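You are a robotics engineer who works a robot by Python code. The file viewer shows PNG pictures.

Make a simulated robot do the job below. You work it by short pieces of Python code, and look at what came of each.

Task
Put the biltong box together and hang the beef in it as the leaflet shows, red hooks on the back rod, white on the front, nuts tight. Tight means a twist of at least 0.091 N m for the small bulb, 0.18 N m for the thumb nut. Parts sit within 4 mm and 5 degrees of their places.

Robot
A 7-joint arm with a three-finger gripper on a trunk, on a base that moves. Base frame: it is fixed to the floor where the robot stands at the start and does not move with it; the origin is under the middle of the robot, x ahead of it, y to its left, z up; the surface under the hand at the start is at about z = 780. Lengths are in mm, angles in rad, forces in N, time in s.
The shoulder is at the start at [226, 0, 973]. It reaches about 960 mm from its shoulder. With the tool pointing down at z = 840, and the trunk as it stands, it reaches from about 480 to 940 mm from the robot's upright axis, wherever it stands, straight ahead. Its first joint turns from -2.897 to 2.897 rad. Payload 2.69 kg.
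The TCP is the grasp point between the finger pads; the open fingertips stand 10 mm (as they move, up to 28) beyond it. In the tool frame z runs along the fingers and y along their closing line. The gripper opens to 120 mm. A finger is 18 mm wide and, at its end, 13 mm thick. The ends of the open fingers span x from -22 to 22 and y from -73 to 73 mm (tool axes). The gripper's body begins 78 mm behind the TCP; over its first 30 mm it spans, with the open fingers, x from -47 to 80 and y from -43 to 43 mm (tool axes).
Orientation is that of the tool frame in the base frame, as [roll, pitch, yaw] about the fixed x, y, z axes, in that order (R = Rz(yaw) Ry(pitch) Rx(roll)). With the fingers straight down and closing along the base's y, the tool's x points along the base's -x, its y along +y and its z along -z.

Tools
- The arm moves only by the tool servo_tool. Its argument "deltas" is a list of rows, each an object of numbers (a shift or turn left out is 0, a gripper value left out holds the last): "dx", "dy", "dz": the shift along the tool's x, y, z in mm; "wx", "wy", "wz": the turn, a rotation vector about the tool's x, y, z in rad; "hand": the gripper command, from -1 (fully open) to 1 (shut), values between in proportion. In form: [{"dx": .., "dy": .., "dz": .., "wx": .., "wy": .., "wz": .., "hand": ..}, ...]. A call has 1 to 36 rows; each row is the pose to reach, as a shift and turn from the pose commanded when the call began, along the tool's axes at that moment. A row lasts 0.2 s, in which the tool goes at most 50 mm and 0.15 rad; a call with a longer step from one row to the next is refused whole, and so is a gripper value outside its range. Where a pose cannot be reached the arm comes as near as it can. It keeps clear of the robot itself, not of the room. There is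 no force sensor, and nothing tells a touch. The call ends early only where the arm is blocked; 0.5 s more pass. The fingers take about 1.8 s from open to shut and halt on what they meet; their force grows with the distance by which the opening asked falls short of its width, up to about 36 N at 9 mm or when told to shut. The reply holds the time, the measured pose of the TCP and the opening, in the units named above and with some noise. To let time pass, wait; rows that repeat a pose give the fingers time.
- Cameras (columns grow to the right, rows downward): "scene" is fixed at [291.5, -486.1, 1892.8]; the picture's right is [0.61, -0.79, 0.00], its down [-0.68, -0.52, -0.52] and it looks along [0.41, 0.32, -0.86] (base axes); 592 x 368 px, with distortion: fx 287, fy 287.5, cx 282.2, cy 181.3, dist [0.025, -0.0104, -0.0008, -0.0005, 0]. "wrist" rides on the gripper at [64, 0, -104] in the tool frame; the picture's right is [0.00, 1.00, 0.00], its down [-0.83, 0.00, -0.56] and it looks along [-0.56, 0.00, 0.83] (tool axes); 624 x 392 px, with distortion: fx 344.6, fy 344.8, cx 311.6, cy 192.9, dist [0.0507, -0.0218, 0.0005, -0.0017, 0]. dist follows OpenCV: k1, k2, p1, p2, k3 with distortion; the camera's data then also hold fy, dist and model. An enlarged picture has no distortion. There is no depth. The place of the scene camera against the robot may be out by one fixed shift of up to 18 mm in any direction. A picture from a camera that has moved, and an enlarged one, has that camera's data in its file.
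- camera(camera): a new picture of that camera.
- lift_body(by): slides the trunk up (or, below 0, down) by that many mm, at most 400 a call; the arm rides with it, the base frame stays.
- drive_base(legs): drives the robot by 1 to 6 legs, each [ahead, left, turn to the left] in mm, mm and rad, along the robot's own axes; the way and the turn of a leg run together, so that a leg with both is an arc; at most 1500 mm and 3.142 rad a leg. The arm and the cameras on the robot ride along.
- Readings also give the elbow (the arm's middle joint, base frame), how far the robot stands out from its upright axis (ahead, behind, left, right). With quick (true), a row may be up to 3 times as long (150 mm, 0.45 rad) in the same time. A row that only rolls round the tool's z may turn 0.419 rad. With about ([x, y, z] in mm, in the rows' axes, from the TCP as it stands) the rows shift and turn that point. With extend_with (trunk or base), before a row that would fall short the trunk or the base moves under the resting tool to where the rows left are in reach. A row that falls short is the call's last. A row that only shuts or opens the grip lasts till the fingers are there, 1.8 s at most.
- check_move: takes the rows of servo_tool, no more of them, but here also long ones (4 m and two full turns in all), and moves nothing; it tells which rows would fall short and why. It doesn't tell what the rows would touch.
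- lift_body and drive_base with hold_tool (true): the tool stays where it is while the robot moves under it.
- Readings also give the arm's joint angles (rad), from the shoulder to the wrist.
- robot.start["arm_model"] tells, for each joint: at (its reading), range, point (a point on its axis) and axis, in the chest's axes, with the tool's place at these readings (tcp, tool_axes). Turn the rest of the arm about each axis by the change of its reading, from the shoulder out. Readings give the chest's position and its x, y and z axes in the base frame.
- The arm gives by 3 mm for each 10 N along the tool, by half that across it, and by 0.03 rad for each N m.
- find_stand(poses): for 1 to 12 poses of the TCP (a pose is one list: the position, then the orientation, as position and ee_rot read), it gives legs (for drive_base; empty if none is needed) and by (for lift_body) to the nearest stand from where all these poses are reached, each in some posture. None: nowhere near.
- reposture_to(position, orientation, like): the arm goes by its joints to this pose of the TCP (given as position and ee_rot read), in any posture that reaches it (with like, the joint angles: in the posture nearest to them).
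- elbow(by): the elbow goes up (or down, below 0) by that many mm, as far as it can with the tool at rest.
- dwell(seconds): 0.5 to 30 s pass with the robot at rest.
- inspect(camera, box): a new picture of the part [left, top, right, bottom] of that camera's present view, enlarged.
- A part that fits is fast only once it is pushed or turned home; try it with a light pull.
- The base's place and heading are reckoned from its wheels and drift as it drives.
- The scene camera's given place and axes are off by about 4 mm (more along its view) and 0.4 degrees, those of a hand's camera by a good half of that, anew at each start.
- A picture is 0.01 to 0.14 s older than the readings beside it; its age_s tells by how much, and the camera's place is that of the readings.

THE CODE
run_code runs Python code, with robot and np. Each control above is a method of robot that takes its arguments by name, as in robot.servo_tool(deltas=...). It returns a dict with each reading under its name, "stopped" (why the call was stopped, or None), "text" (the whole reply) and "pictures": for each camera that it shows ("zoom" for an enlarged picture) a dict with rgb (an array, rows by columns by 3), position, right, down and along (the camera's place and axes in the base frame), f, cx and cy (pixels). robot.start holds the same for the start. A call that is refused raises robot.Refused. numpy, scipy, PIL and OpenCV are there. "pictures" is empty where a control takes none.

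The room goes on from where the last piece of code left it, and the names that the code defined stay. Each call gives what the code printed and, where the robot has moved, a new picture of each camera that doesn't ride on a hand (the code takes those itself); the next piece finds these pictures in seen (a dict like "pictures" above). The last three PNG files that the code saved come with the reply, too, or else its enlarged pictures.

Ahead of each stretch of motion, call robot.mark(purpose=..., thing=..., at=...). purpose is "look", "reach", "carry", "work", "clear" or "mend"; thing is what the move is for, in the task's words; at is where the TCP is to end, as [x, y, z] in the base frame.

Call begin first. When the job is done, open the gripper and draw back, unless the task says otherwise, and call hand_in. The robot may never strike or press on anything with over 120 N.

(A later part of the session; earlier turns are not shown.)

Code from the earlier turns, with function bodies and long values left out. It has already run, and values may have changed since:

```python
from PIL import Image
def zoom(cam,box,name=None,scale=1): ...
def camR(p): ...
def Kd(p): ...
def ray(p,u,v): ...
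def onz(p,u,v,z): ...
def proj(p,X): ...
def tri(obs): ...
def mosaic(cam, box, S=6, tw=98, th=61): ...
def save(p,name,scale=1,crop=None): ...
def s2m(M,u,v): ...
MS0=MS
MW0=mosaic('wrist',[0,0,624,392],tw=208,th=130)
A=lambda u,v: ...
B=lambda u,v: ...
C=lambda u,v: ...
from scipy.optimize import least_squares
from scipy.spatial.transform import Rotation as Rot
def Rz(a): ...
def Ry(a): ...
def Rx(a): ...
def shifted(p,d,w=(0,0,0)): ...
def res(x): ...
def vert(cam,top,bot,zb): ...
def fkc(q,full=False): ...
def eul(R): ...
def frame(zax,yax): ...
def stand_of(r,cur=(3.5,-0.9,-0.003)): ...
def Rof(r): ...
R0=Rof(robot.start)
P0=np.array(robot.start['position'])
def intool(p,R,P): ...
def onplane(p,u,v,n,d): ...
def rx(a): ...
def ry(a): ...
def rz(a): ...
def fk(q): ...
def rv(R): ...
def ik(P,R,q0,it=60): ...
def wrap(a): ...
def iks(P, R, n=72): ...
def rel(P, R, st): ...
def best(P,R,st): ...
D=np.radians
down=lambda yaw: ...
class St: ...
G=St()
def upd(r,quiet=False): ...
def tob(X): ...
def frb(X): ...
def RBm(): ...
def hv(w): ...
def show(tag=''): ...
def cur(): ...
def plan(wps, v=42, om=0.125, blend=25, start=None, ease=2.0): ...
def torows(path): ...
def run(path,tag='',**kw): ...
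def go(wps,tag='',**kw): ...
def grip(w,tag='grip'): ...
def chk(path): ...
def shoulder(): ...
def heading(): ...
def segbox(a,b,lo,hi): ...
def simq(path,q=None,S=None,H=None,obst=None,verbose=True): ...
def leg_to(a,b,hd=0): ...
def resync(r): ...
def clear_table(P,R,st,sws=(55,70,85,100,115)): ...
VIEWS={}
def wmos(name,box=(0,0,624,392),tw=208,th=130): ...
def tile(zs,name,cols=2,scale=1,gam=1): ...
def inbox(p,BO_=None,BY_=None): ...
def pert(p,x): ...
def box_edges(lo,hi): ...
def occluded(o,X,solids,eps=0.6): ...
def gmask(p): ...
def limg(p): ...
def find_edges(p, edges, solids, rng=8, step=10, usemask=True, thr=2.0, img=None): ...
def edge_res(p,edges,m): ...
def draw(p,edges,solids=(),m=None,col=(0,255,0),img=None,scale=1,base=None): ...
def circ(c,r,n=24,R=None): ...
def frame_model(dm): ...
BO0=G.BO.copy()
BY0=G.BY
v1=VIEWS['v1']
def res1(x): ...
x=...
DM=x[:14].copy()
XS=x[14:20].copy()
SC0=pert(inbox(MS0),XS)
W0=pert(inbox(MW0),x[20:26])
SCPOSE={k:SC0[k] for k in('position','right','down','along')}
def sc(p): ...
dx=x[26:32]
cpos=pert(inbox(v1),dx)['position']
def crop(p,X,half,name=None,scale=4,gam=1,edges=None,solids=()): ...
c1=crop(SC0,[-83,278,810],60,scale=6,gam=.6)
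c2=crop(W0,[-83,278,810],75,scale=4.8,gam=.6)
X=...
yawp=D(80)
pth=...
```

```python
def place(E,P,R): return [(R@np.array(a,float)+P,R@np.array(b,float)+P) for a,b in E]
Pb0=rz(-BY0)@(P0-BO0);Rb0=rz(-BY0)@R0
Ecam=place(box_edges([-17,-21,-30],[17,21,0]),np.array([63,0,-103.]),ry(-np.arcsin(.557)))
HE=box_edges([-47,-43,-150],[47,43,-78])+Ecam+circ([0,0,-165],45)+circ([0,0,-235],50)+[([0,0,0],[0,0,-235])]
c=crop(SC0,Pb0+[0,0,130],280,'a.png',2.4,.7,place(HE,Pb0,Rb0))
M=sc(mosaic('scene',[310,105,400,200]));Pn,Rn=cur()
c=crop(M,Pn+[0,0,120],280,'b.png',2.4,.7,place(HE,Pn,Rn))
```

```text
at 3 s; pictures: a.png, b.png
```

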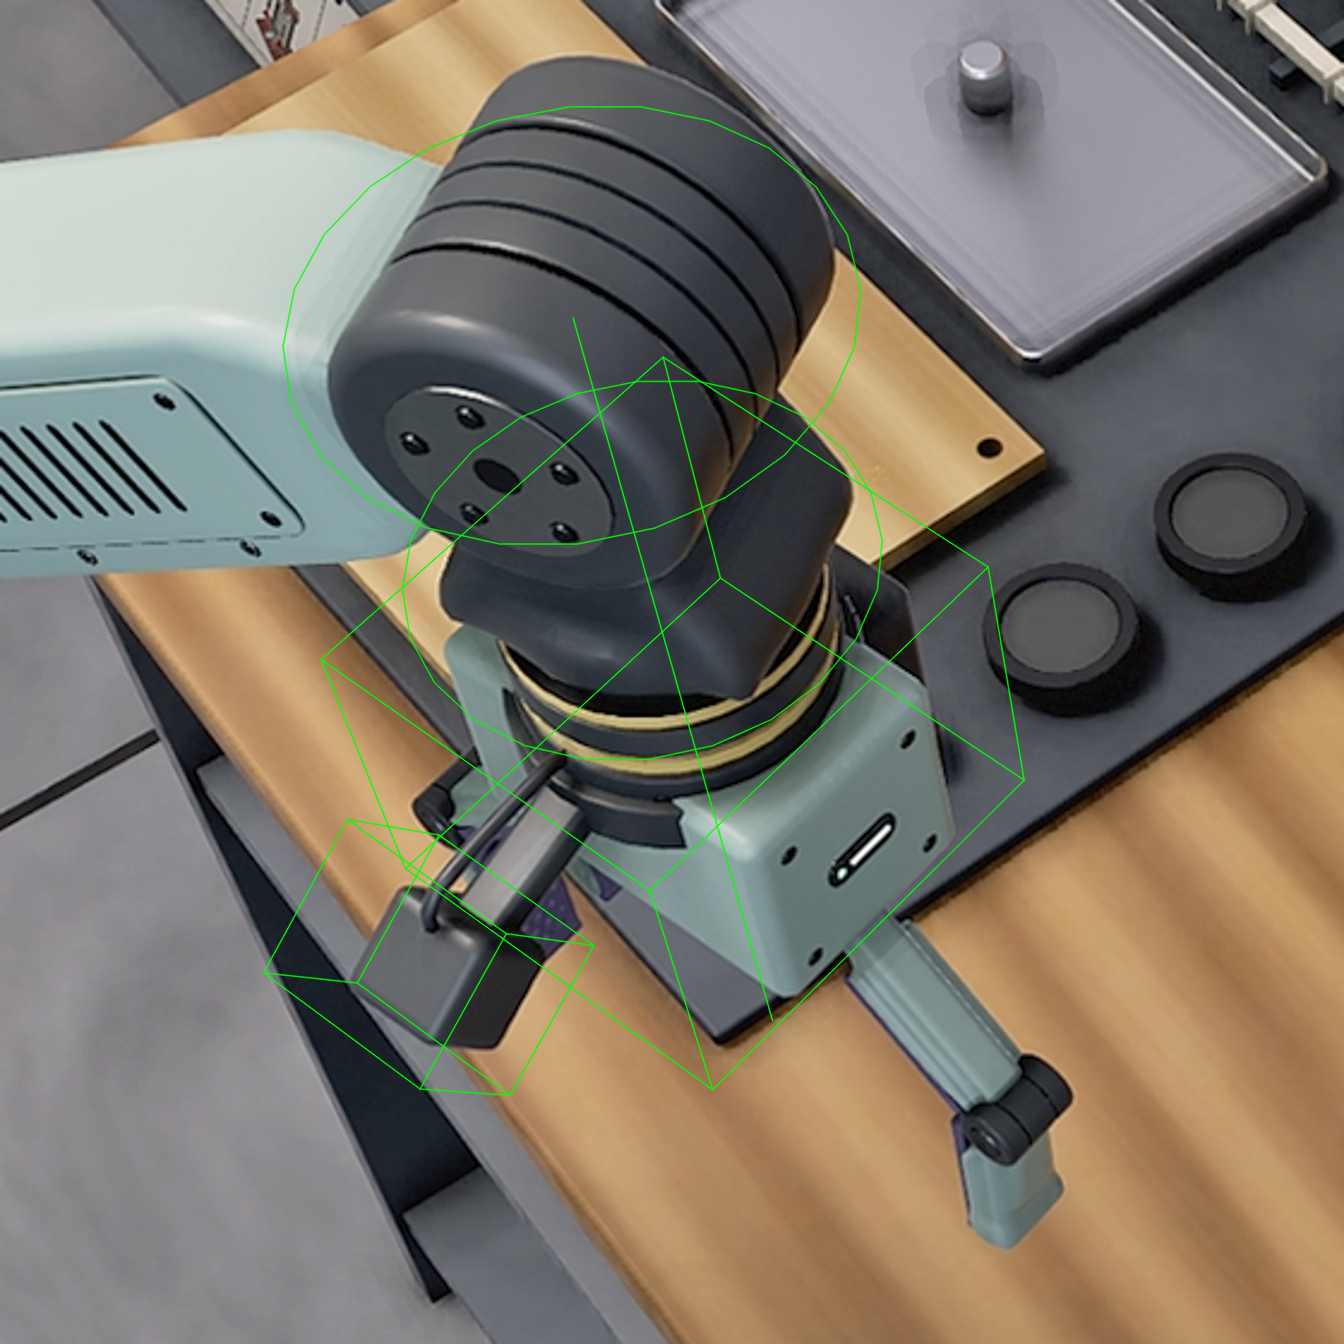

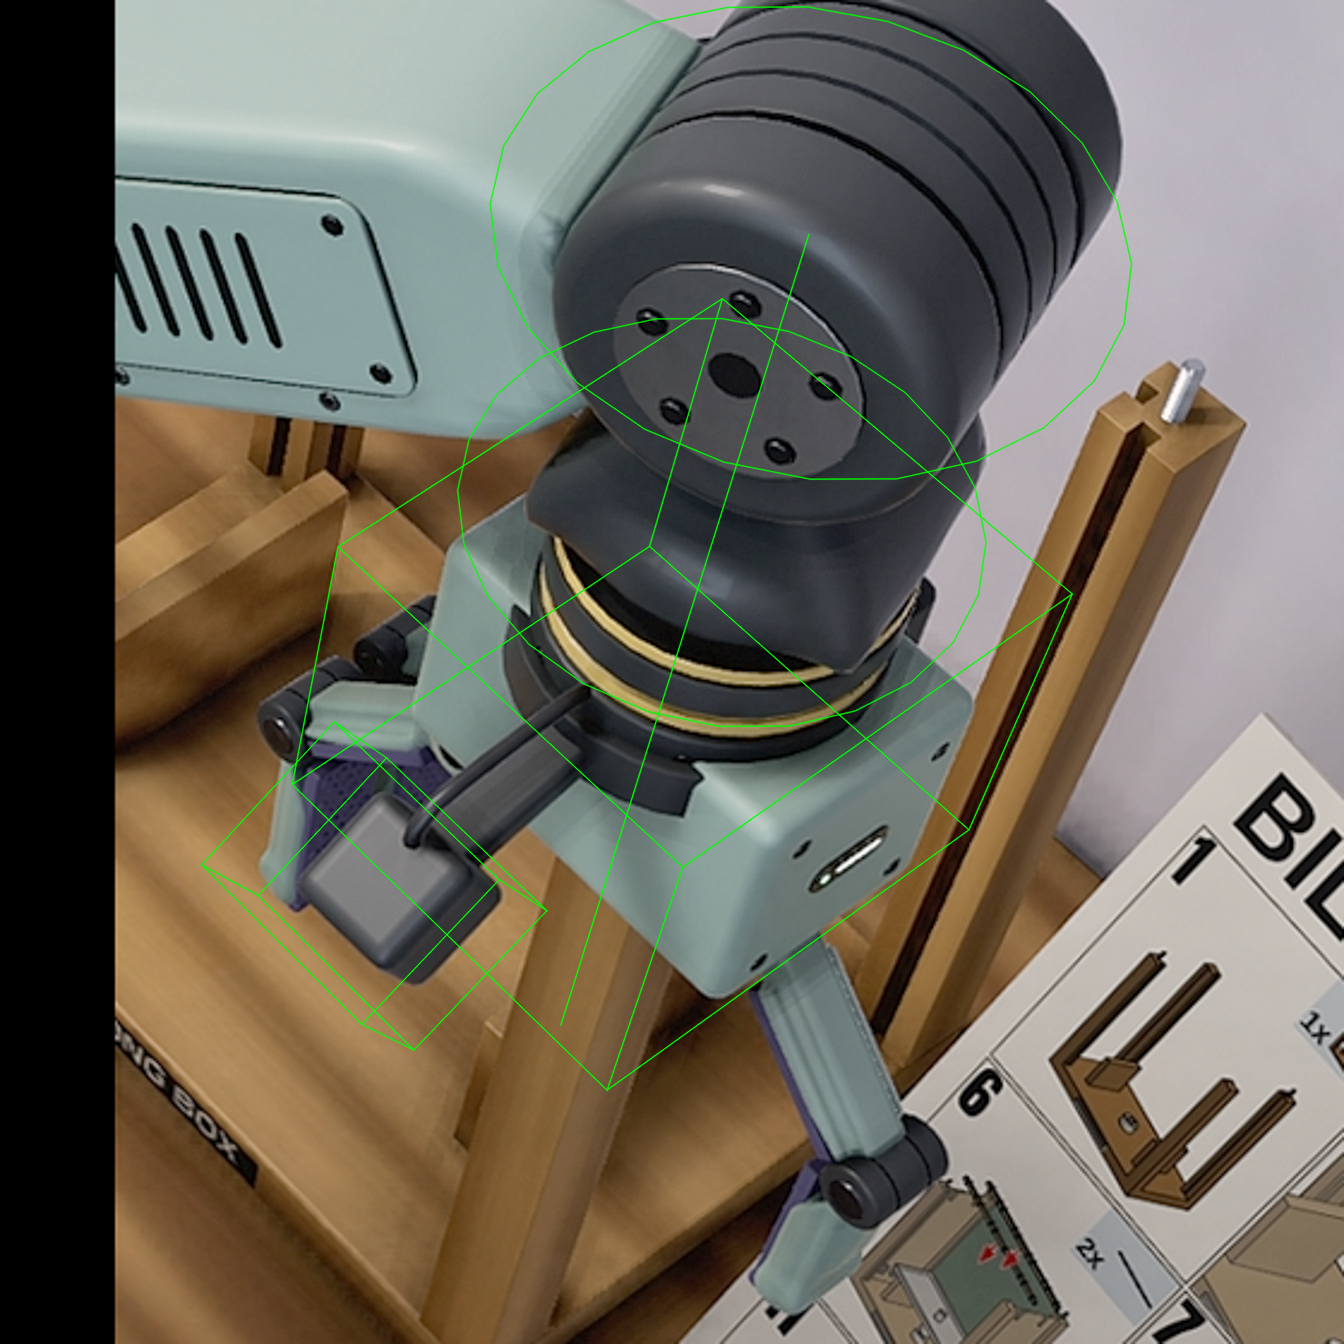

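```python
lib4=r'''
def boxpts(lo,hi,st=7):
    g=[np.linspace(lo[k],hi[k],max(2,int((hi[k]-lo[k])/st)+2)) for k in range(3)];P=np.stack(np.meshgrid(*g,indexing='ij'),-1).reshape(-1,3)
    return P[(np.isclose(P,lo)|np.isclose(P,hi)).any(1)]
def ztip(w): return -94+np.sqrt(max(71.5**2-(max(w/2-12.,0))**2,1))*1.0+50.5
def handpts(w):
    zt=ztip(w);h=w/2;parts={}
    parts['body']=np.vstack([boxpts([-33,-43,-145],[33,43,-78]),boxpts([-47,-20,-135],[-33,20,-85])])
    parts['cam']=boxpts([-14,-14,-26],[14,14,1])@ry(-np.arcsin(.557)).T+[63,0,-103]
    an=np.linspace(0,2*np.pi,28,endpoint=False)
    parts['wrist']=np.vstack([np.stack([r*np.cos(an),r*np.sin(an),0*an+z],1) for z,r in [(-150,38),(-165,38),(-180,48),(-195,50),(-210,54),(-235,56),(-260,52),(-275,35)]])
    F=[];K=[]
    for x0,x1,sg in [(-9,9,-1),(4,22,1),(-22,-4,1)]:
        F.append(boxpts([x0,min(sg*h,sg*(h+13)),zt-50],[x1,max(sg*h,sg*(h+13)),zt],5))
        for t in np.linspace(0,1,6):
            c=np.array([(x0+x1)/2,sg*((h+11)*(1-t)+27*t),(zt-52)*(1-t)-85*t]);K.append(c+boxpts([-10,-9,-7],[10,9,7],12))
    parts['fing']=np.vstack(F);parts['knuck']=np.vstack(K);return parts
def dbox(X,s):
    if len(s)>2: X=(X-s[3])@s[2]
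    lo,hi=np.array(s[0],float),np.array(s[1],float);d=np.maximum(lo-X,X-hi)
    return np.linalg.norm(np.maximum(d,0),axis=1)+np.minimum(d.max(1),0)
def densify(path,n=3,start=None):
    p0,R0_=start or cur();h0=G.h;out=[]
    for p,R,h in path:
        w=rv(R0_.T@R)
        for t in (np.arange(n)+1)/n: out.append((p0+(p-p0)*t,R0_@Rot.from_rotvec(w*t).as_matrix(),h0+(h-h0)*t))
        p0,R0_,h0=p,R,h
    return out
def clear(path,obst=None,held=None,wmin=0,top=7,start=None):
    obst=obst or WORLD;best_={}
    for i,(p,R,h) in enumerate(densify(path,3,start)):
        parts=handpts(max((1-h)*60,wmin))
        if held is not None: parts['held']=held
        for k,X in parts.items():
            X=X@R.T+p;c=X.mean(0);rad=np.linalg.norm(X-c,axis=1).max()
            for nm,s in obst.items():
                if dbox(c[None],s)[0]-rad>60: continue
                d=dbox(X,s).min()
                if d<best_.get((k,nm),(1e9,))[0]: best_[(k,nm)]=(d,i//3)
    print('clear:',['%s/%s %.1f@%d'%(k[0],k[1],v[0],v[1]) for k,v in sorted(best_.items(),key=lambda kv:kv[1][0])[:top]])
def pre(path,held=None,wmin=0,obst=None):
    simq(path);clear(path,obst,held,wmin);return chk(path)
'''
exec(lib4)
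print([round(ztip(w),1) for w in (0,30,60,90,120)])
MATR=rz(D(3.2))
WORLD={'FL':([-100.5,125,780],[-74.6,151,1082.3]),'FR':([-100.5,-151,780],[-74.6,-125,1082.3]),'BL':([74.6,125,780],[100.5,151,1082.3]),'BR':([74.6,-151,780],[100.5,-125,1082.3]),
 'studF':([-91,135,1082],[-84,141,1104]),'studB':([84,-141,1082],[91,-135,1104]),'base':([-100.5,-151,780],[100.5,151,799]),'supL':([-50,85,790],[50,96.5,865]),'supR':([-50,-96.5,790],[50,-85,865]),
 'table':([-464,-630,700],[196,650,783]),'wall':([196,-900,700],[300,1500,2000]),'rwall':([-2000,-800,0],[300,-640,2000]),
 'side2':([-3,-79,783],[3,79,1070],MATR,np.array([62,345,0.])),'side1':([-3,-79,783],[3,79,1070],MATR,np.array([52,532,0.])),
 'window':([-3,-130,783],[3,130,1070],MATR,np.array([86,441,0.])),'back':([-3,-130,783],[3,130,1070],MATR,np.array([133,443,0.])),
 'leaflet':([0,-440,-3],[310,0,0],rz(D(-6))@ry(D(-48)),np.array([-80,-181,780.]))}
robot.mark(purpose='reach',thing='small bulb',at=[float(v) for v in frb([-86,279,836])])
pth=plan([([-200,-20,1010],down(D(15)),100),([-195,268,955],down(D(55)),75),([-86,279,915],down(yawp),60)],blend=100)
r=pre(pth)
if 'every row' in r['text']:
    run(pth,'above bulb');M=wmos('v2');save(M,'a.png')
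```

```text
[np.float64(28.0), np.float64(27.9), np.float64(25.7), np.float64(19.9), np.float64(9.5)]
sim: rows 19 maxerr 0.0 0.000 forearm axis clear 128 FL row 18 margins [1.25, 0.13, 1.29, 0.48, 1.21, 0.0, 0.84] q [-1.34, 1.59, 1.27, 1.24, 1.66, 1.86, 1.85] E [-426.  206. 1051.]
clear: ['cam/FL 37.1@17', 'body/FL 43.0@11', 'knuck/FL 44.9@12', 'fing/FL 50.9@12', 'body/studF 53.1@11', 'wrist/studF 72.5@11', 'knuck/FR 73.9@5']
check: every row is in reach
above bulb t=7.6 tcp(box) [-86.  279.9 916.8] err [-0.   0.9  1.8] rerr(mrad) [4.2 0.9 4.1] w=60.2 q=[-1.37, 1.77, 1.53, 1.24, 1.4, 1.68, 1.86] E [-438.  203. 1113.] chestz 1038 stop=None
at 8 s; pictures: scene, a.png
```

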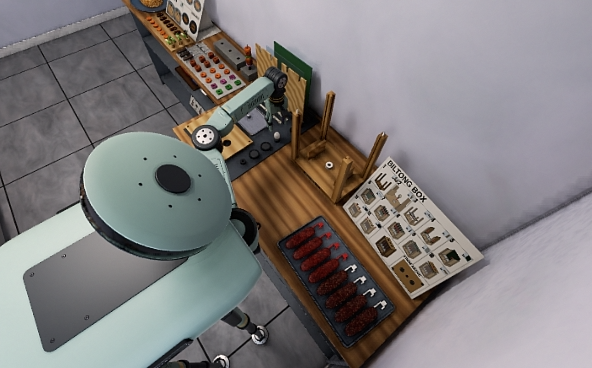

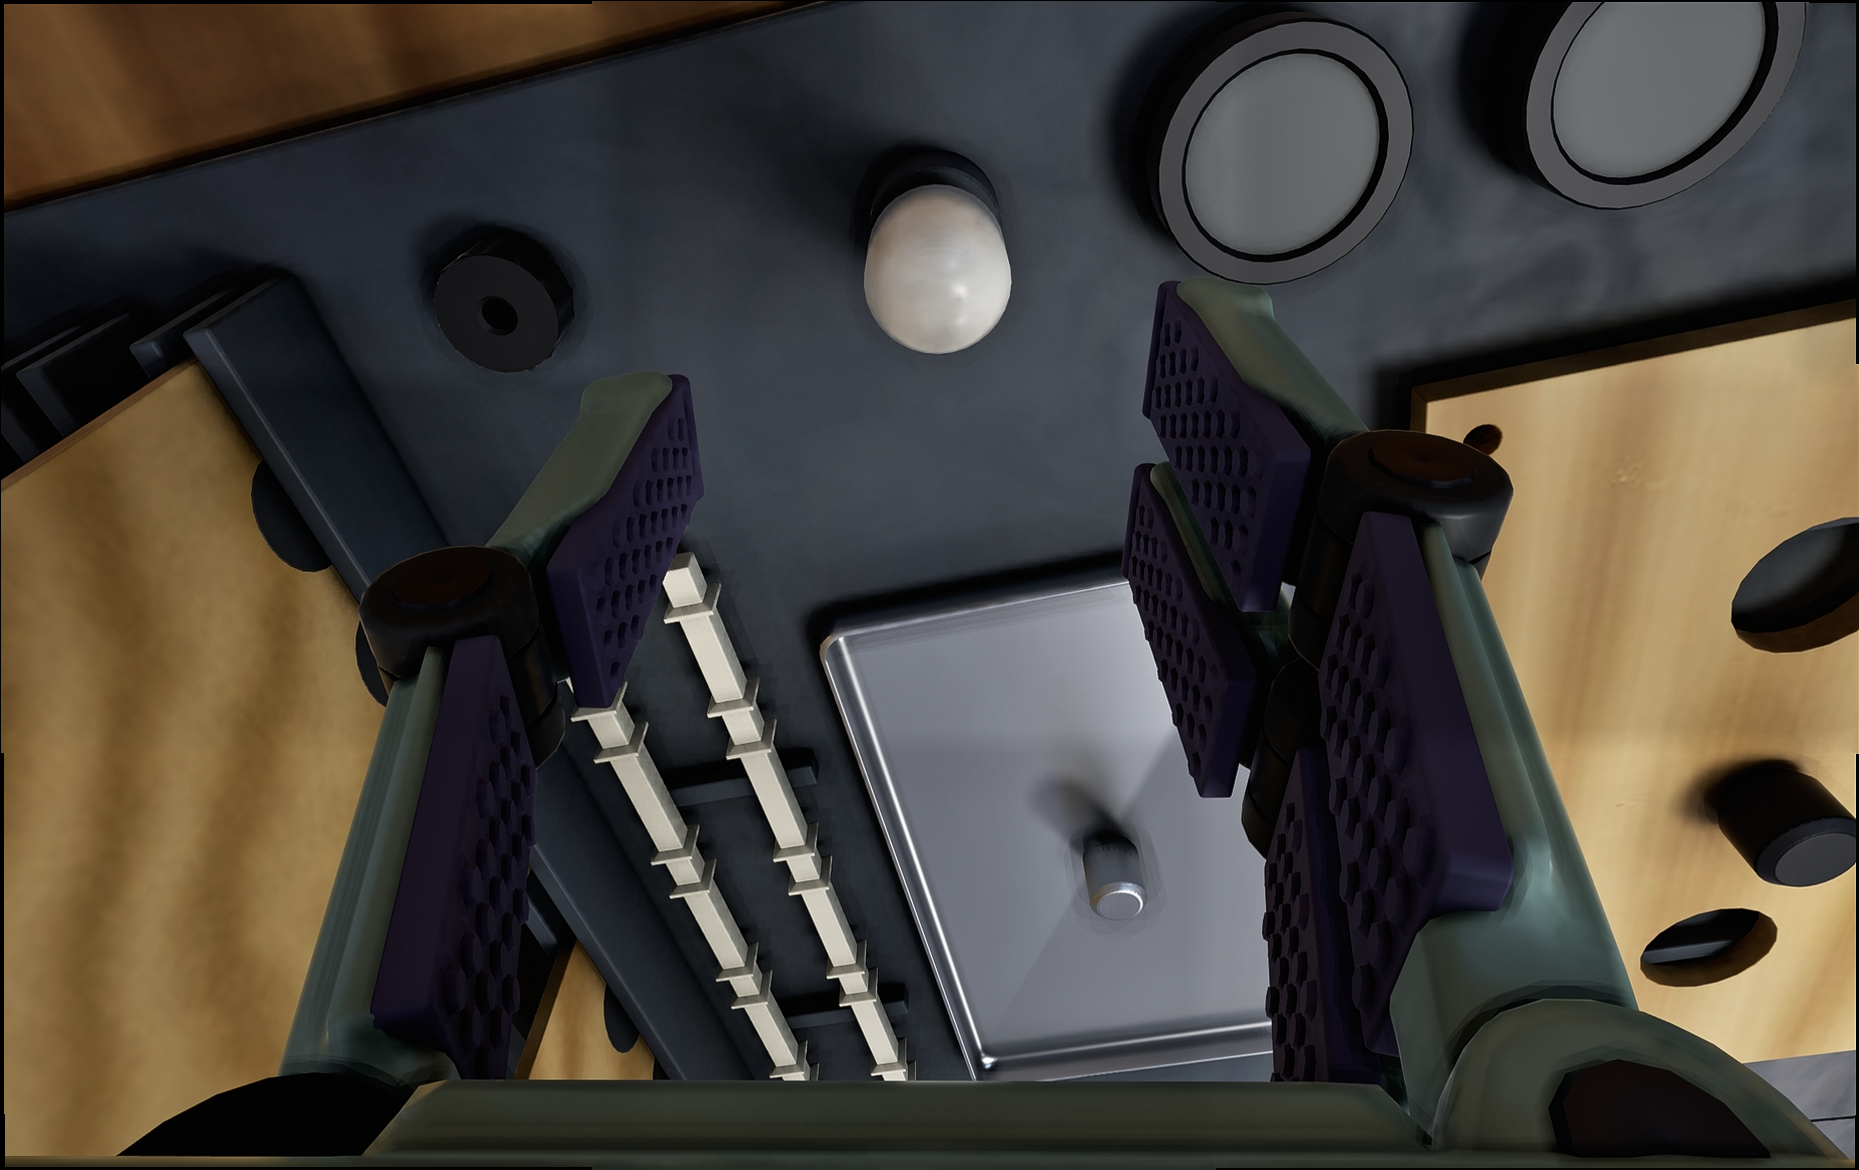

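```python
v2=inbox(VIEWS['v2'])
SM2=sc(mosaic('scene',[170,40,330,185]))
for k,(s_,w_) in {'cyl top':((343,278),(938,281)),'cup top':((346,434),(933,222))}.items():
    X,e=tri([(c1,*s_),(v2,*w_)]);print(k,X,np.array(e))
print('diam',146/v2['f']*((np.array([-85,280,826])-v2['position'])@v2['along']))
print('onz',onz(v2,938,281,826),onz(v2,938,281,823))
np.set_printoptions(precision=4);print(G.R.T@(VIEWS['v2']['position']-G.P),G.cR.T@(VIEWS['v2']['position']-G.cP),'\n',G.R.T@camR(VIEWS['v2']).T);np.set_printoptions(precision=1)
CAMT=dict(position=np.array([62.3,-0.6,-103.]),right=np.array([0.0048,1,0.0004]),down=np.array([-0.8305,0.0042,-0.557]),along=np.array([-0.557,0.0025,0.8305]))
def tcam(p): q=dict(p);q.update(CAMT);return q
WT=tcam(VIEWS['v2'])
for k,(u,v,y) in {'single tip near':(688,376,-30),'single tip far':(704,495,-30),'single base near':(580,570,-30),'single base far':(606,706,-30),
 'A tip near':(1159,284,30),'A tip far':(1143,412,30),'B tip near':(1135,466,30),'B tip far':(1122,572,30),'B base far':(1203,795,30)}.items():
    print(k,onplane(WT,u,v,[0,1,0],y))
save(SM2,'a.png',1.6)
```

```text
cyl top [-89.3 275.6 834.4] [1.1 1.1]
cup top [-89.6 274.2 803.9] [0.2 0.2]
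diam 27.462267140829386
onz [-89.6 279.2 826. ] [-89.5 280.2 823. ]
[  63.8323    0.5477 -102.3554] [  63.3682    0.2745 -103.858 ] 
 [[ 0.0027 -0.832  -0.5547]
 [ 0.9999  0.0011  0.003 ]
 [-0.002  -0.5547  0.8321]]
single tip near [ 10.7 -30.   18.6]
single tip far [ -6.4 -30.   18.9]
single base near [ 12.9 -30.  -28.6]
single base far [ -1.7 -30.  -29.4]
A tip near [18.4 30.  31.3]
A tip far [ 0.4 30.  30.8]
B tip near [-8.4 30.  31.4]
B tip far [-26.4  30.   30.8]
B base far [-20.6  30.  -21.8]
at 8 s; pictures: a.png
```

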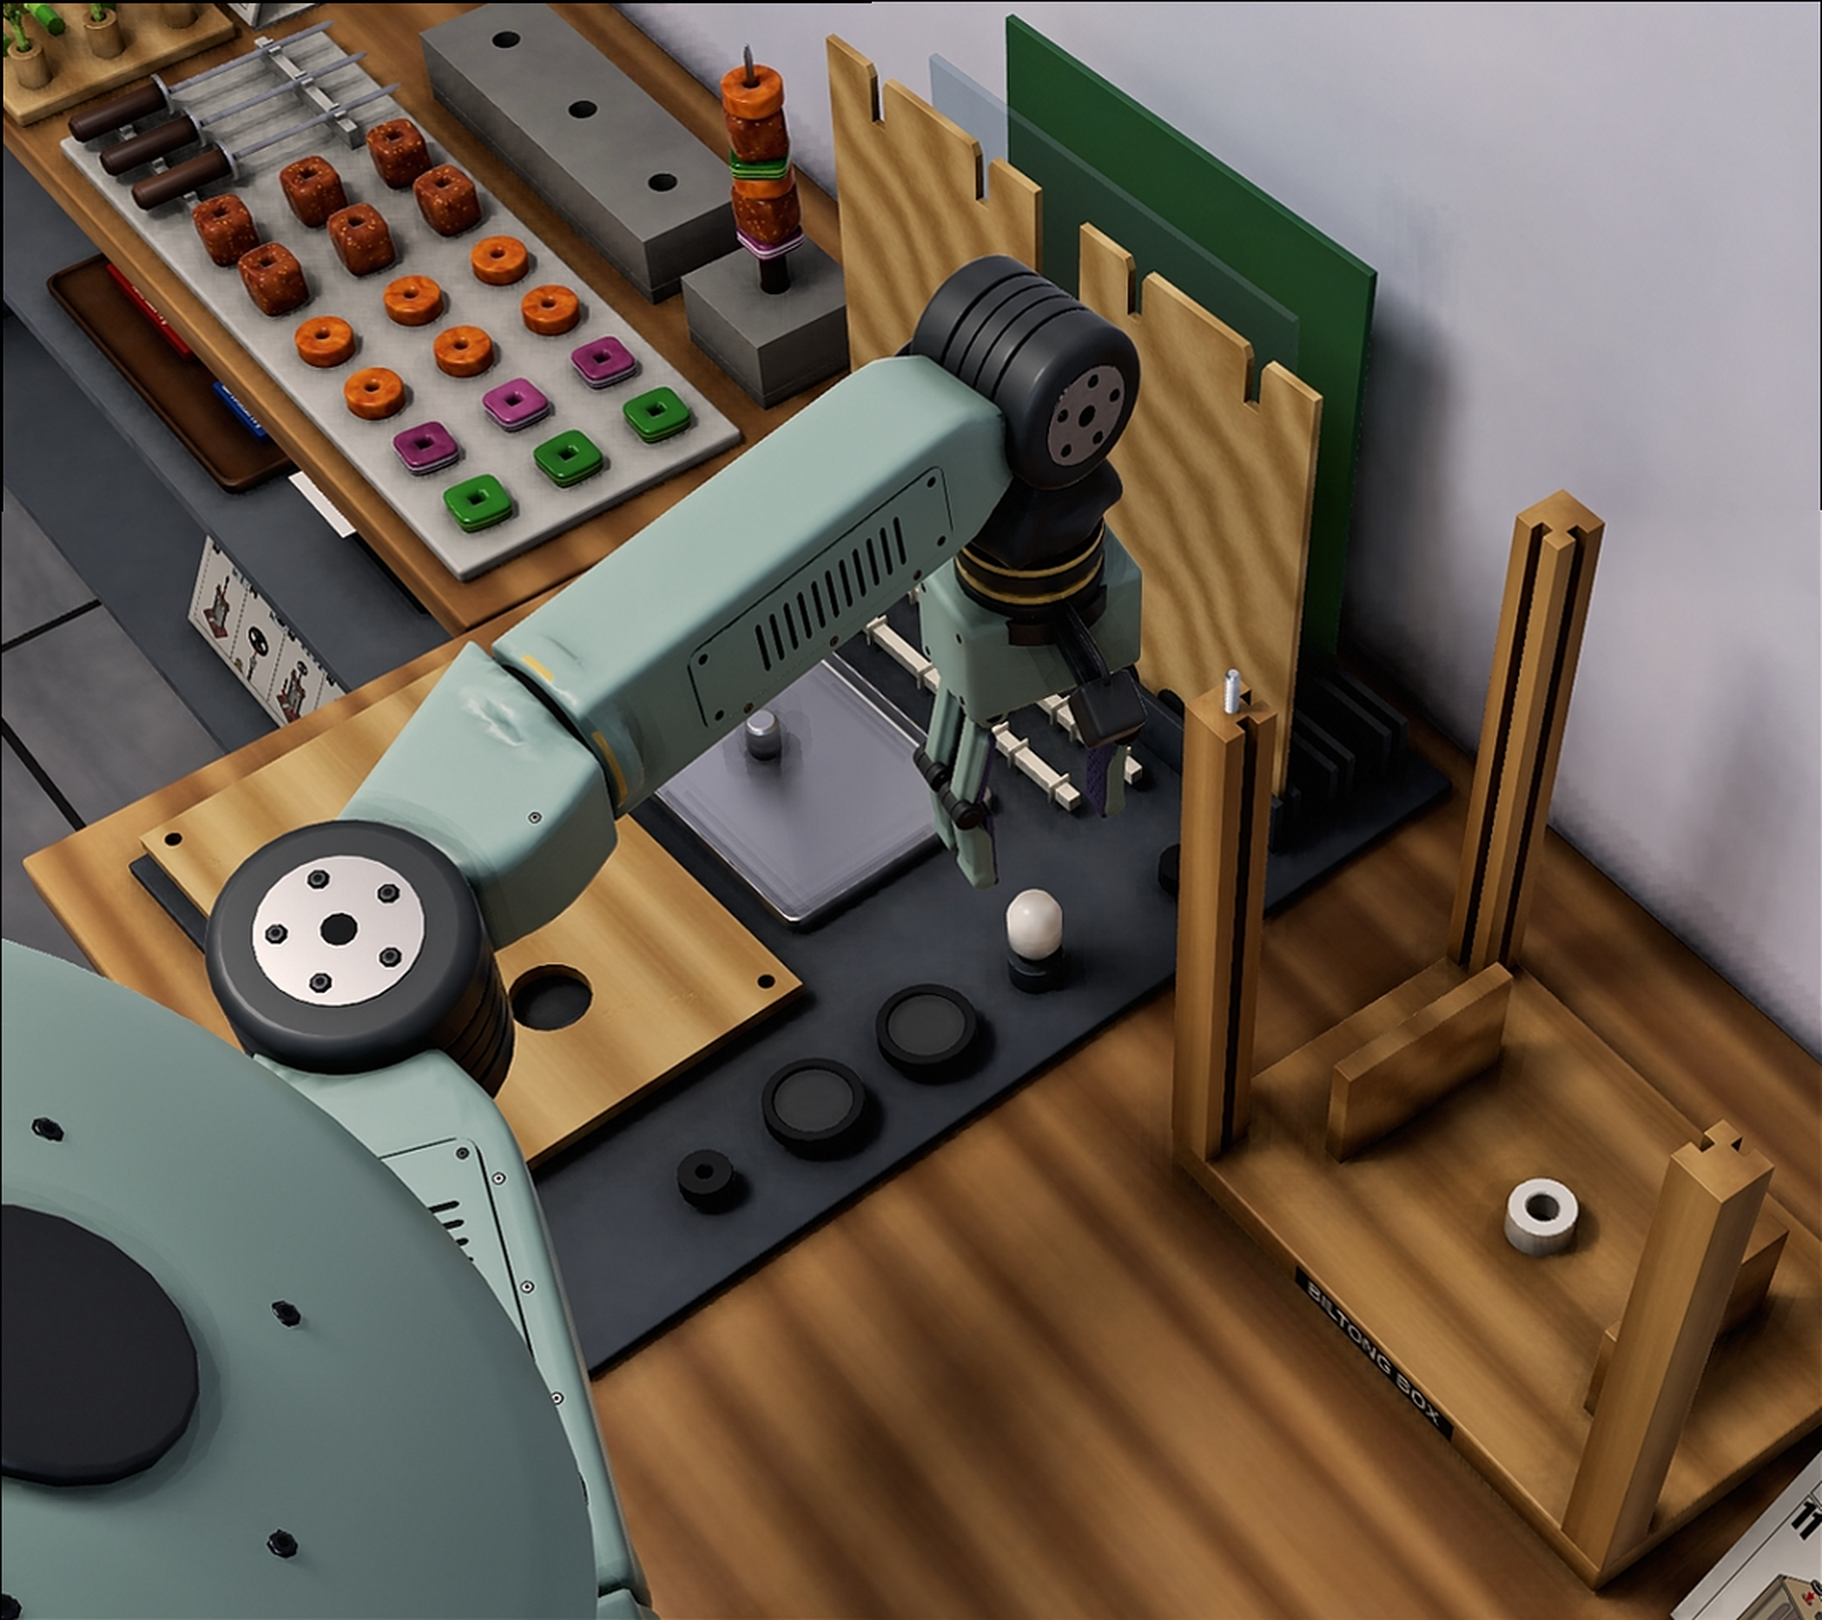

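```python
FOBS=[(MW0,119.9,[((9,-1),(408,432)),((-9,-1),(451,555)),((22,1),(1450,335)),((4,1),(1409,470)),((-4,1),(1392,528)),((-22,1),(1359,640))]),
      (VIEWS['v2'],60.1,[((9,-1),(688,376)),((-9,-1),(704,495)),((22,1),(1159,284)),((4,1),(1143,412)),((-4,1),(1135,466)),((-22,1),(1122,572))])]
def fres(x):
    r=[]
    for i,(p,w,o) in enumerate(FOBS):
        c=pert(tcam(p),x[:6])
        for (xx,sg),uv in o: r+=list((proj(c,[xx,sg*(w/2+x[8]),x[6+i]])[0]-uv)/3)
    return np.r_[r,x[:3]/2.5,x[3:6]/4,(x[6]-10)/1,x[8]/.5]
so=least_squares(fres,[0,0,0,0,0,0,10,25,0]);print(so.x,so.fun)
c=pert(tcam(VIEWS['v2']),so.x[:6]);CAMT={k:c[k] for k in CAMT};print(CAMT['position'])
def wcam(p,P=None,R=None):
    # wrist picture placed in box frame by a tool pose (default: commanded pose at the time)
    if P is None: P,R=tob(p['cP']),RBm().T@p['cR']
    q=dict(p);q['position']=P+R@CAMT['position']
    for k in('right','down','along'): q[k]=R@CAMT[k]
    return q
w2=wcam(VIEWS['v2']);print('cmd-based',onz(w2,938,281,825))
w2m=wcam(VIEWS['v2'],tob(G.P),RBm().T@G.R);print('meas-based',onz(w2m,938,281,825))
for k,uv,z_ in [('vent1',(1284,152),797),('nut',(499,314),797),('knob',(1119,902),812),('lidhole',(1483,440),797)]: print(k,onz(w2,*uv,z_))
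S2=lambda u,v:(u/1.6,v/1.6)
for k,uv,z_ in [('vent1',(927,1023),797),('knob',(762,719),812),('lidhole',(766,981),797)]: print(k,onz(SM2,*S2(*uv),z_))
```

```text
[ 2.1  1.4 -0.3 -0.6 -0.5 -0.6 10.  26.7  0.5] [ 1.2 -0.5 -0.6  0.7  0.2 -1.2 -0.1  0.8  0.1  0.1 -0.1  0.3 -0.   0.2 -0.2 -0.1  0.1 -0.5 -0.3  0.4  0.  -0.1 -0.3  0.2  0.8  0.6 -0.1 -0.1 -0.1 -0.2  0.
  1. ]
[  64.4    0.8 -103.3]
cmd-based [-89.7 278.2 825. ]
meas-based [-89.7 280.  825. ]
vent1 [-161.2  273.1  797. ]
nut [  7.4 278.3 797. ]
knob [-112.3  478.6  812. ]
lidhole [-208.6  346.1  797. ]
vent1 [-154.5  276.6  797. ]
knob [-111.3  483.8  812. ]
lidhole [-202.7  347.5  797. ]
at 8 s; pictures: none, as the robot has not moved
```

```python
for k,(s_,w_,w0) in {'cyl top':((343,278),(938,281),(420,476)),'cup top':((346,434),(933,222),(363,262))}.items():
    X,e=tri([(c1,*s_),(w2,*w_),(c2,*w0)]);print(k,X,np.array(e))
Pg=np.array([-89.3,275.0,843.5])
robot.mark(purpose='reach',thing='small bulb',at=[float(v) for v in frb(Pg)])
pth=plan([(Pg+[0,0,35],None,48),(Pg,None,42)],v=30,blend=20)
clear(pth)
if run(pth,'at bulb'):
    M=wmos('v3',(208,40,416,300));save(M,'a.png',1.3)
    w3=wcam(M);print(proj(w3,[Pg[0],Pg[1],833])*1.3)
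```

```text
cyl top [-89.2 276.3 831.6] [1.6 0.8 1. ]
cup top [-89.6 275.1 801.5] [1.2 1.5 1.7]
clear: ['fing/table 33.1@4', 'cam/FL 33.8@4', 'wrist/FL 68.1@4', 'knuck/table 78.1@4', 'wrist/studF 78.1@3', 'knuck/FL 105.5@2']
at bulb t=9.4 tcp(box) [-88.4 275.  842.9] err [ 0.9 -0.  -0.6] rerr(mrad) [ 3.  -0.1  3.1] w=41.6 q=[-1.4, 1.68, 1.59, 1.31, 1.47, 1.58, 1.83] E [-444.  208. 1072.] chestz 1038 stop=None
[[392.7 490.1]]
at 9 s; pictures: scene, a.png
```

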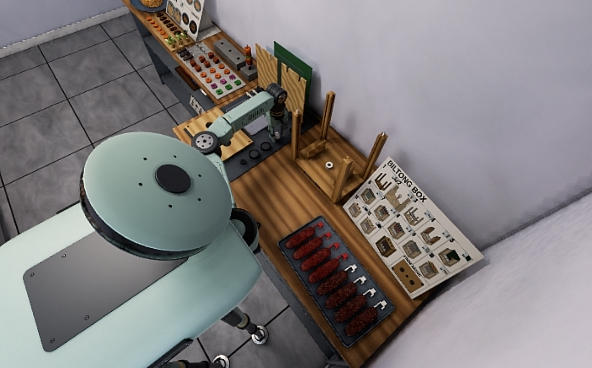

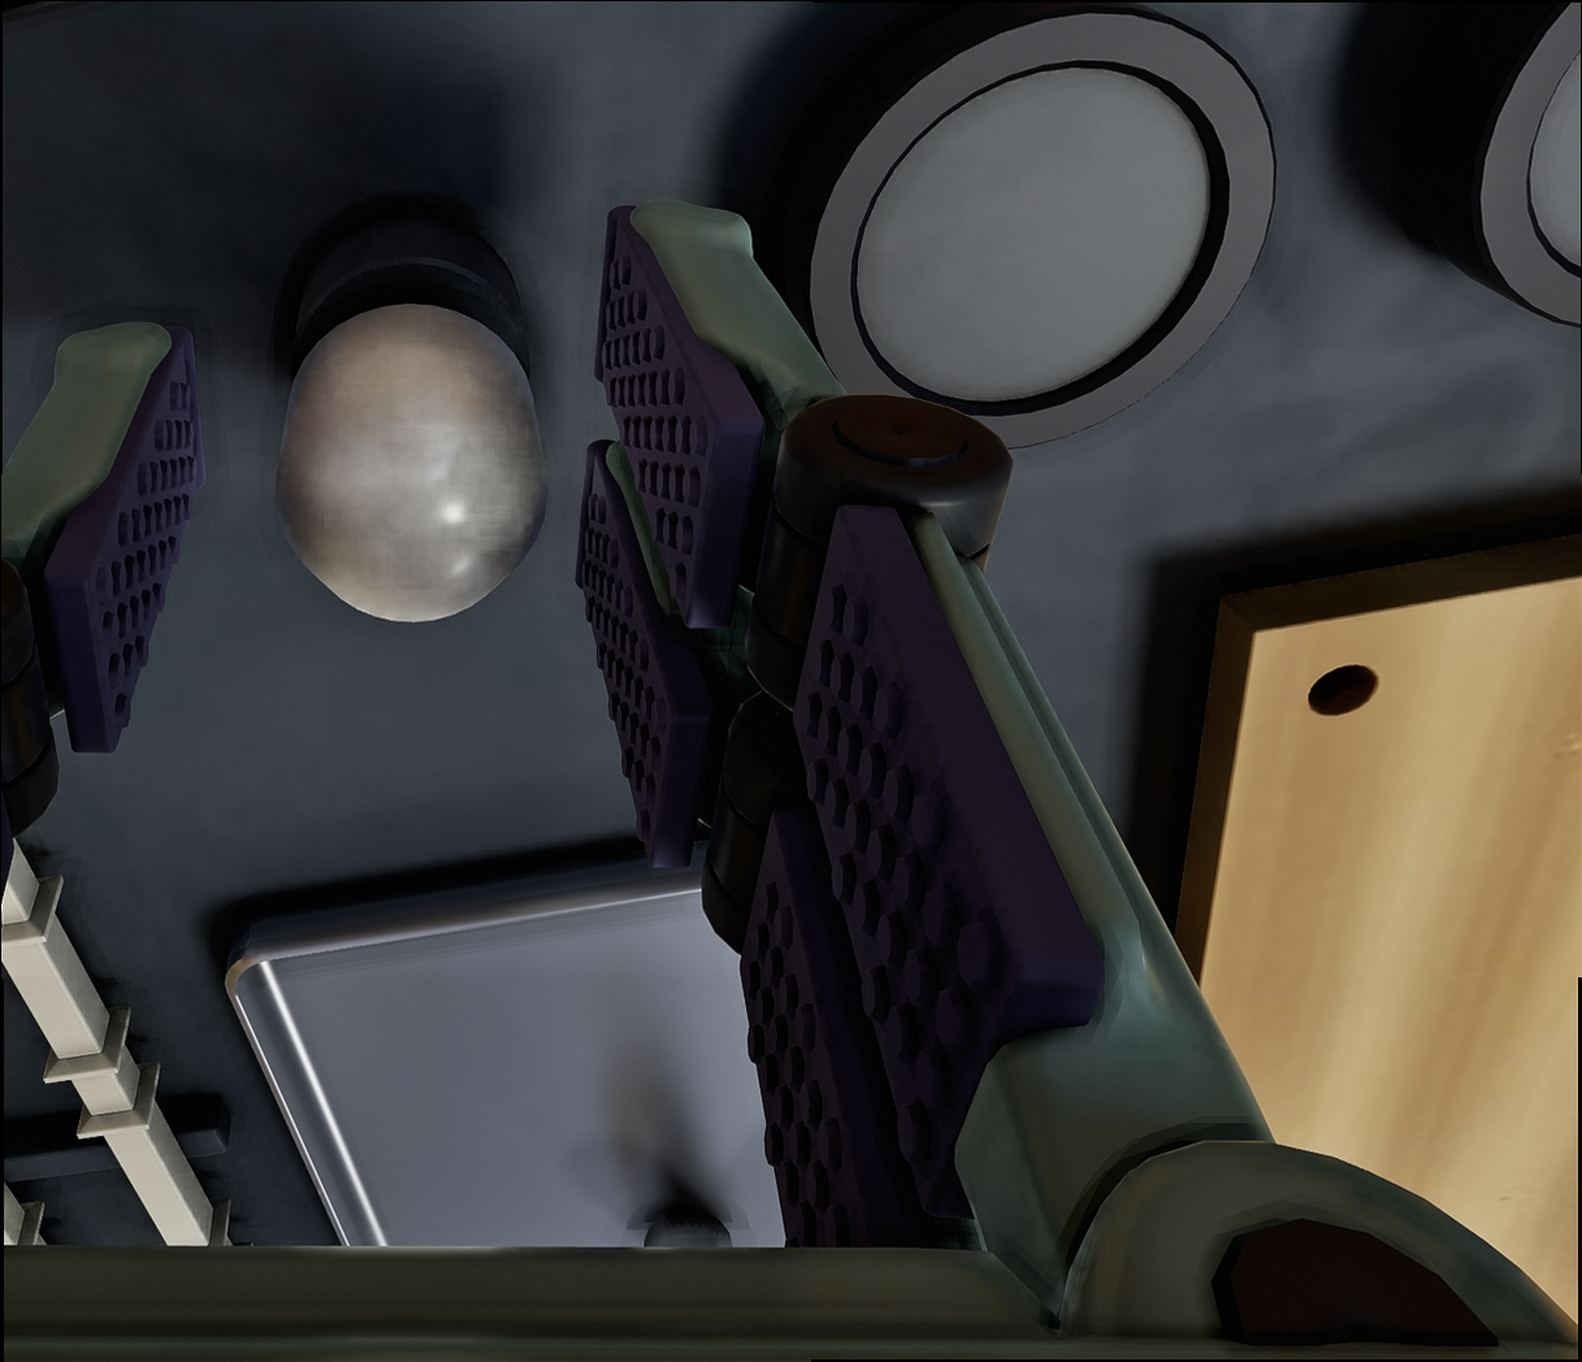

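```python
p,R=cur();p=p+R@[0,1.7,0]
run([(p,R,hv(34)),(p,R,hv(28))]+[(p,R,hv(22.5))]*3,'close')
M=wmos('v4',(208,40,400,160));save(M,'a.png',2)
np.set_printoptions(precision=4)
for k in ('v2','v3','v4'):
    V=VIEWS[k];print(k,V['cR'].T@(V['position']-V['cP']),V['R'].T@(V['position']-V['P']),rv(V['cR'].T@camR(V).T@camR(CAMT))*1000,rv(V['R'].T@camR(V).T@camR(CAMT))*1000)
np.set_printoptions(precision=1)
```

```text
close t=10.9 tcp(box) [-90.  276.1 844.5] err [1.  0.8 1. ] rerr(mrad) [ 2.7 -2.1  3.1] w=27.0 q=[-1.4, 1.68, 1.59, 1.32, 1.47, 1.57, 1.83] E [-447.  212. 1077.] chestz 1038 stop=None
v2 [  63.3682    0.2745 -103.858 ] [  63.8323    0.5477 -102.3554] [-3.3057 -0.7612 -1.2907] [-1.7059  3.2297  2.8364]
v3 [  62.9995   -1.6712 -105.258 ] [  62.8342   -0.5655 -106.0892] [0.1643 0.3185 0.9608] [0.5773 3.318  4.0791]
v4 [  64.0242   -1.6421 -103.658 ] [  64.7226   -0.7582 -102.8936] [ 1.3039  1.0741 -0.5054] [-0.2865  4.0782  2.6073]
at 11 s; pictures: scene, a.png
```

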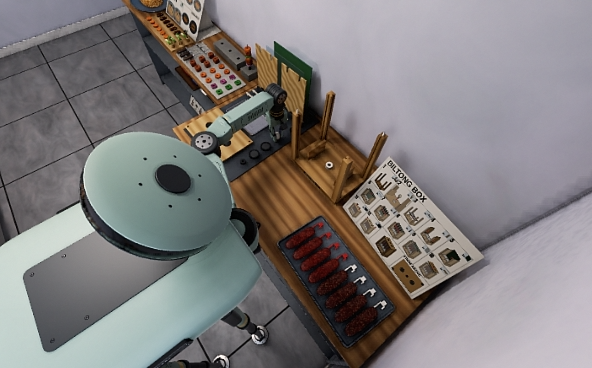

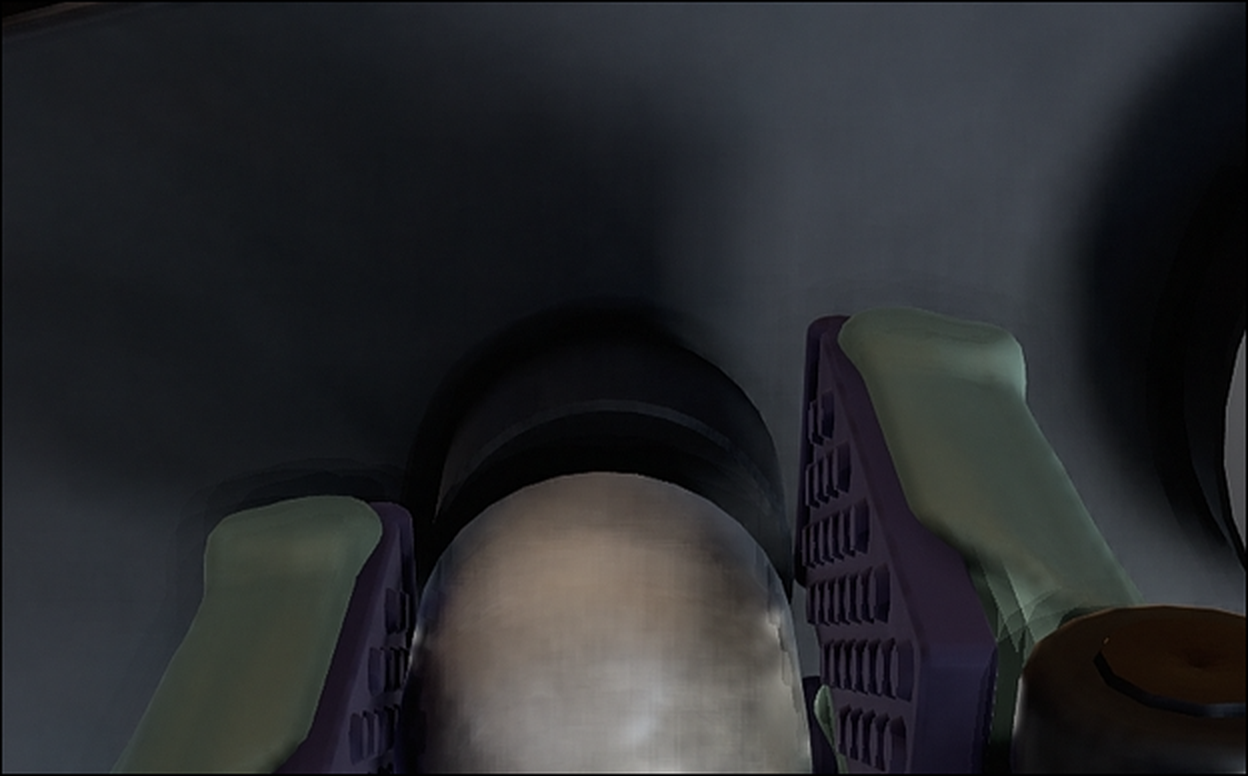

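```python
p,R=cur()
BULB=np.vstack([boxpts([-13,-13,0],[13,13,35]),boxpts([-7,-7,35],[7,7,60])])
pth=plan([(p+[0,0,62],R),([-205,245,915],down(D(115))),([-225,120,915],down(D(165))),([-170,10,912],down(D(210))),([0,0,900],down(D(262))),([0,0,890],down(D(263)))],blend=45,om=0.135)
r=pre(pth,held=BULB,wmin=27)
```

```text
sim: rows 28 maxerr 0.0 0.000 forearm axis clear 101 FL row 27 margins [1.08, 0.04, 0.67, 0.45, 1.41, 0.36, 1.15] q [-0.98, 2.08, 1.89, 1.54, 1.04, 1.31, -1.85] E [-336.  111. 1202.]
clear: ['held/table 3.9@0', 'cam/FL 28.1@3', 'held/base 31.0@27', 'fing/table 35.9@0', 'fing/supR 58.2@24', 'fing/base 63.0@27', 'fing/supL 64.8@27']
check: would fall short: row 27, 28 (row 27: joint 7 at its end (1 is at the shoulder); short by 4.0 mm and 1.309 rad; another posture of the arm reaches the last pose; with extend_with the robot looks for a place from which the rows are in reach)
at 11 s; pictures: scene
```

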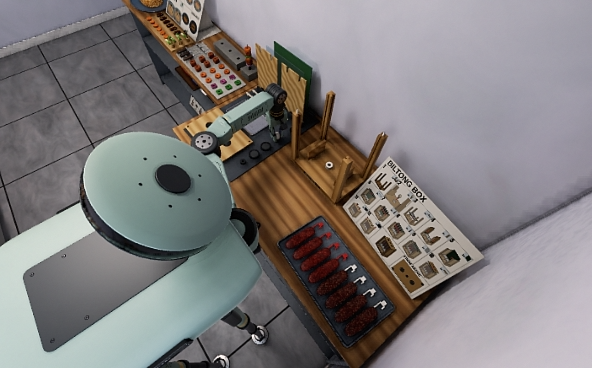

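```python
def torows(path):
    P0_,R0_=cur();rows=[];wp=np.zeros(3)
    for p,R,h in path:
        d=R0_.T@(p-P0_);w=rv(R0_.T@R);n=np.linalg.norm(w)
        u=w/n if n>1e-6 else (wp/max(np.linalg.norm(wp),1e-9))
        w=min([w+2*np.pi*k*u for k in(-1,0,1)],key=lambda c:np.linalg.norm(c-wp));wp=w
        rows.append(dict(dx=float(d[0]),dy=float(d[1]),dz=float(d[2]),wx=float(w[0]),wy=float(w[1]),wz=float(w[2]),hand=float(h)))
    return rows
pth=plan([(p+[0,0,62],R),([-210,245,915],down(D(120))),([-225,120,915],down(D(180))),([-170,10,912],down(D(235))),([0,0,900],down(D(308))),([0,0,890],down(D(310)))],blend=45,om=0.14)
r=pre(pth,held=BULB,wmin=27)
if 'every row' in r['text']:
    robot.mark(purpose='carry',thing='small bulb',at=[float(v) for v in frb([0,0,870])])
    run(pth,'above socket');M=wmos('v5');save(M,'a.png')
```

```text
sim: rows 33 maxerr 0.0 0.000 forearm axis clear 106 FL row 32 margins [1.08, 0.0, 0.6, 0.45, 1.41, 0.36, 0.36] q [-0.96, 2.13, 1.96, 1.54, 0.97, 1.26, -2.64] E [-335.  100. 1217.]
clear: ['held/table 3.9@0', 'cam/FL 24.3@18', 'held/base 31.0@32', 'fing/table 35.9@0', 'fing/supL 51.1@32', 'fing/supR 61.1@32', 'knuck/supL 62.2@32']
check: every row is in reach
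above socket t=18.0 tcp(box) [  0.5   0.7 890.8] err [0.5 0.7 0.8] rerr(mrad) [ 3.2 -0.7  1.9] w=27.0 q=[-1.02, 1.91, 1.7, 1.54, 1.23, 1.47, -2.75] E [-333.  136. 1149.] chestz 1038 stop=None
at 18 s; pictures: scene, a.png
```

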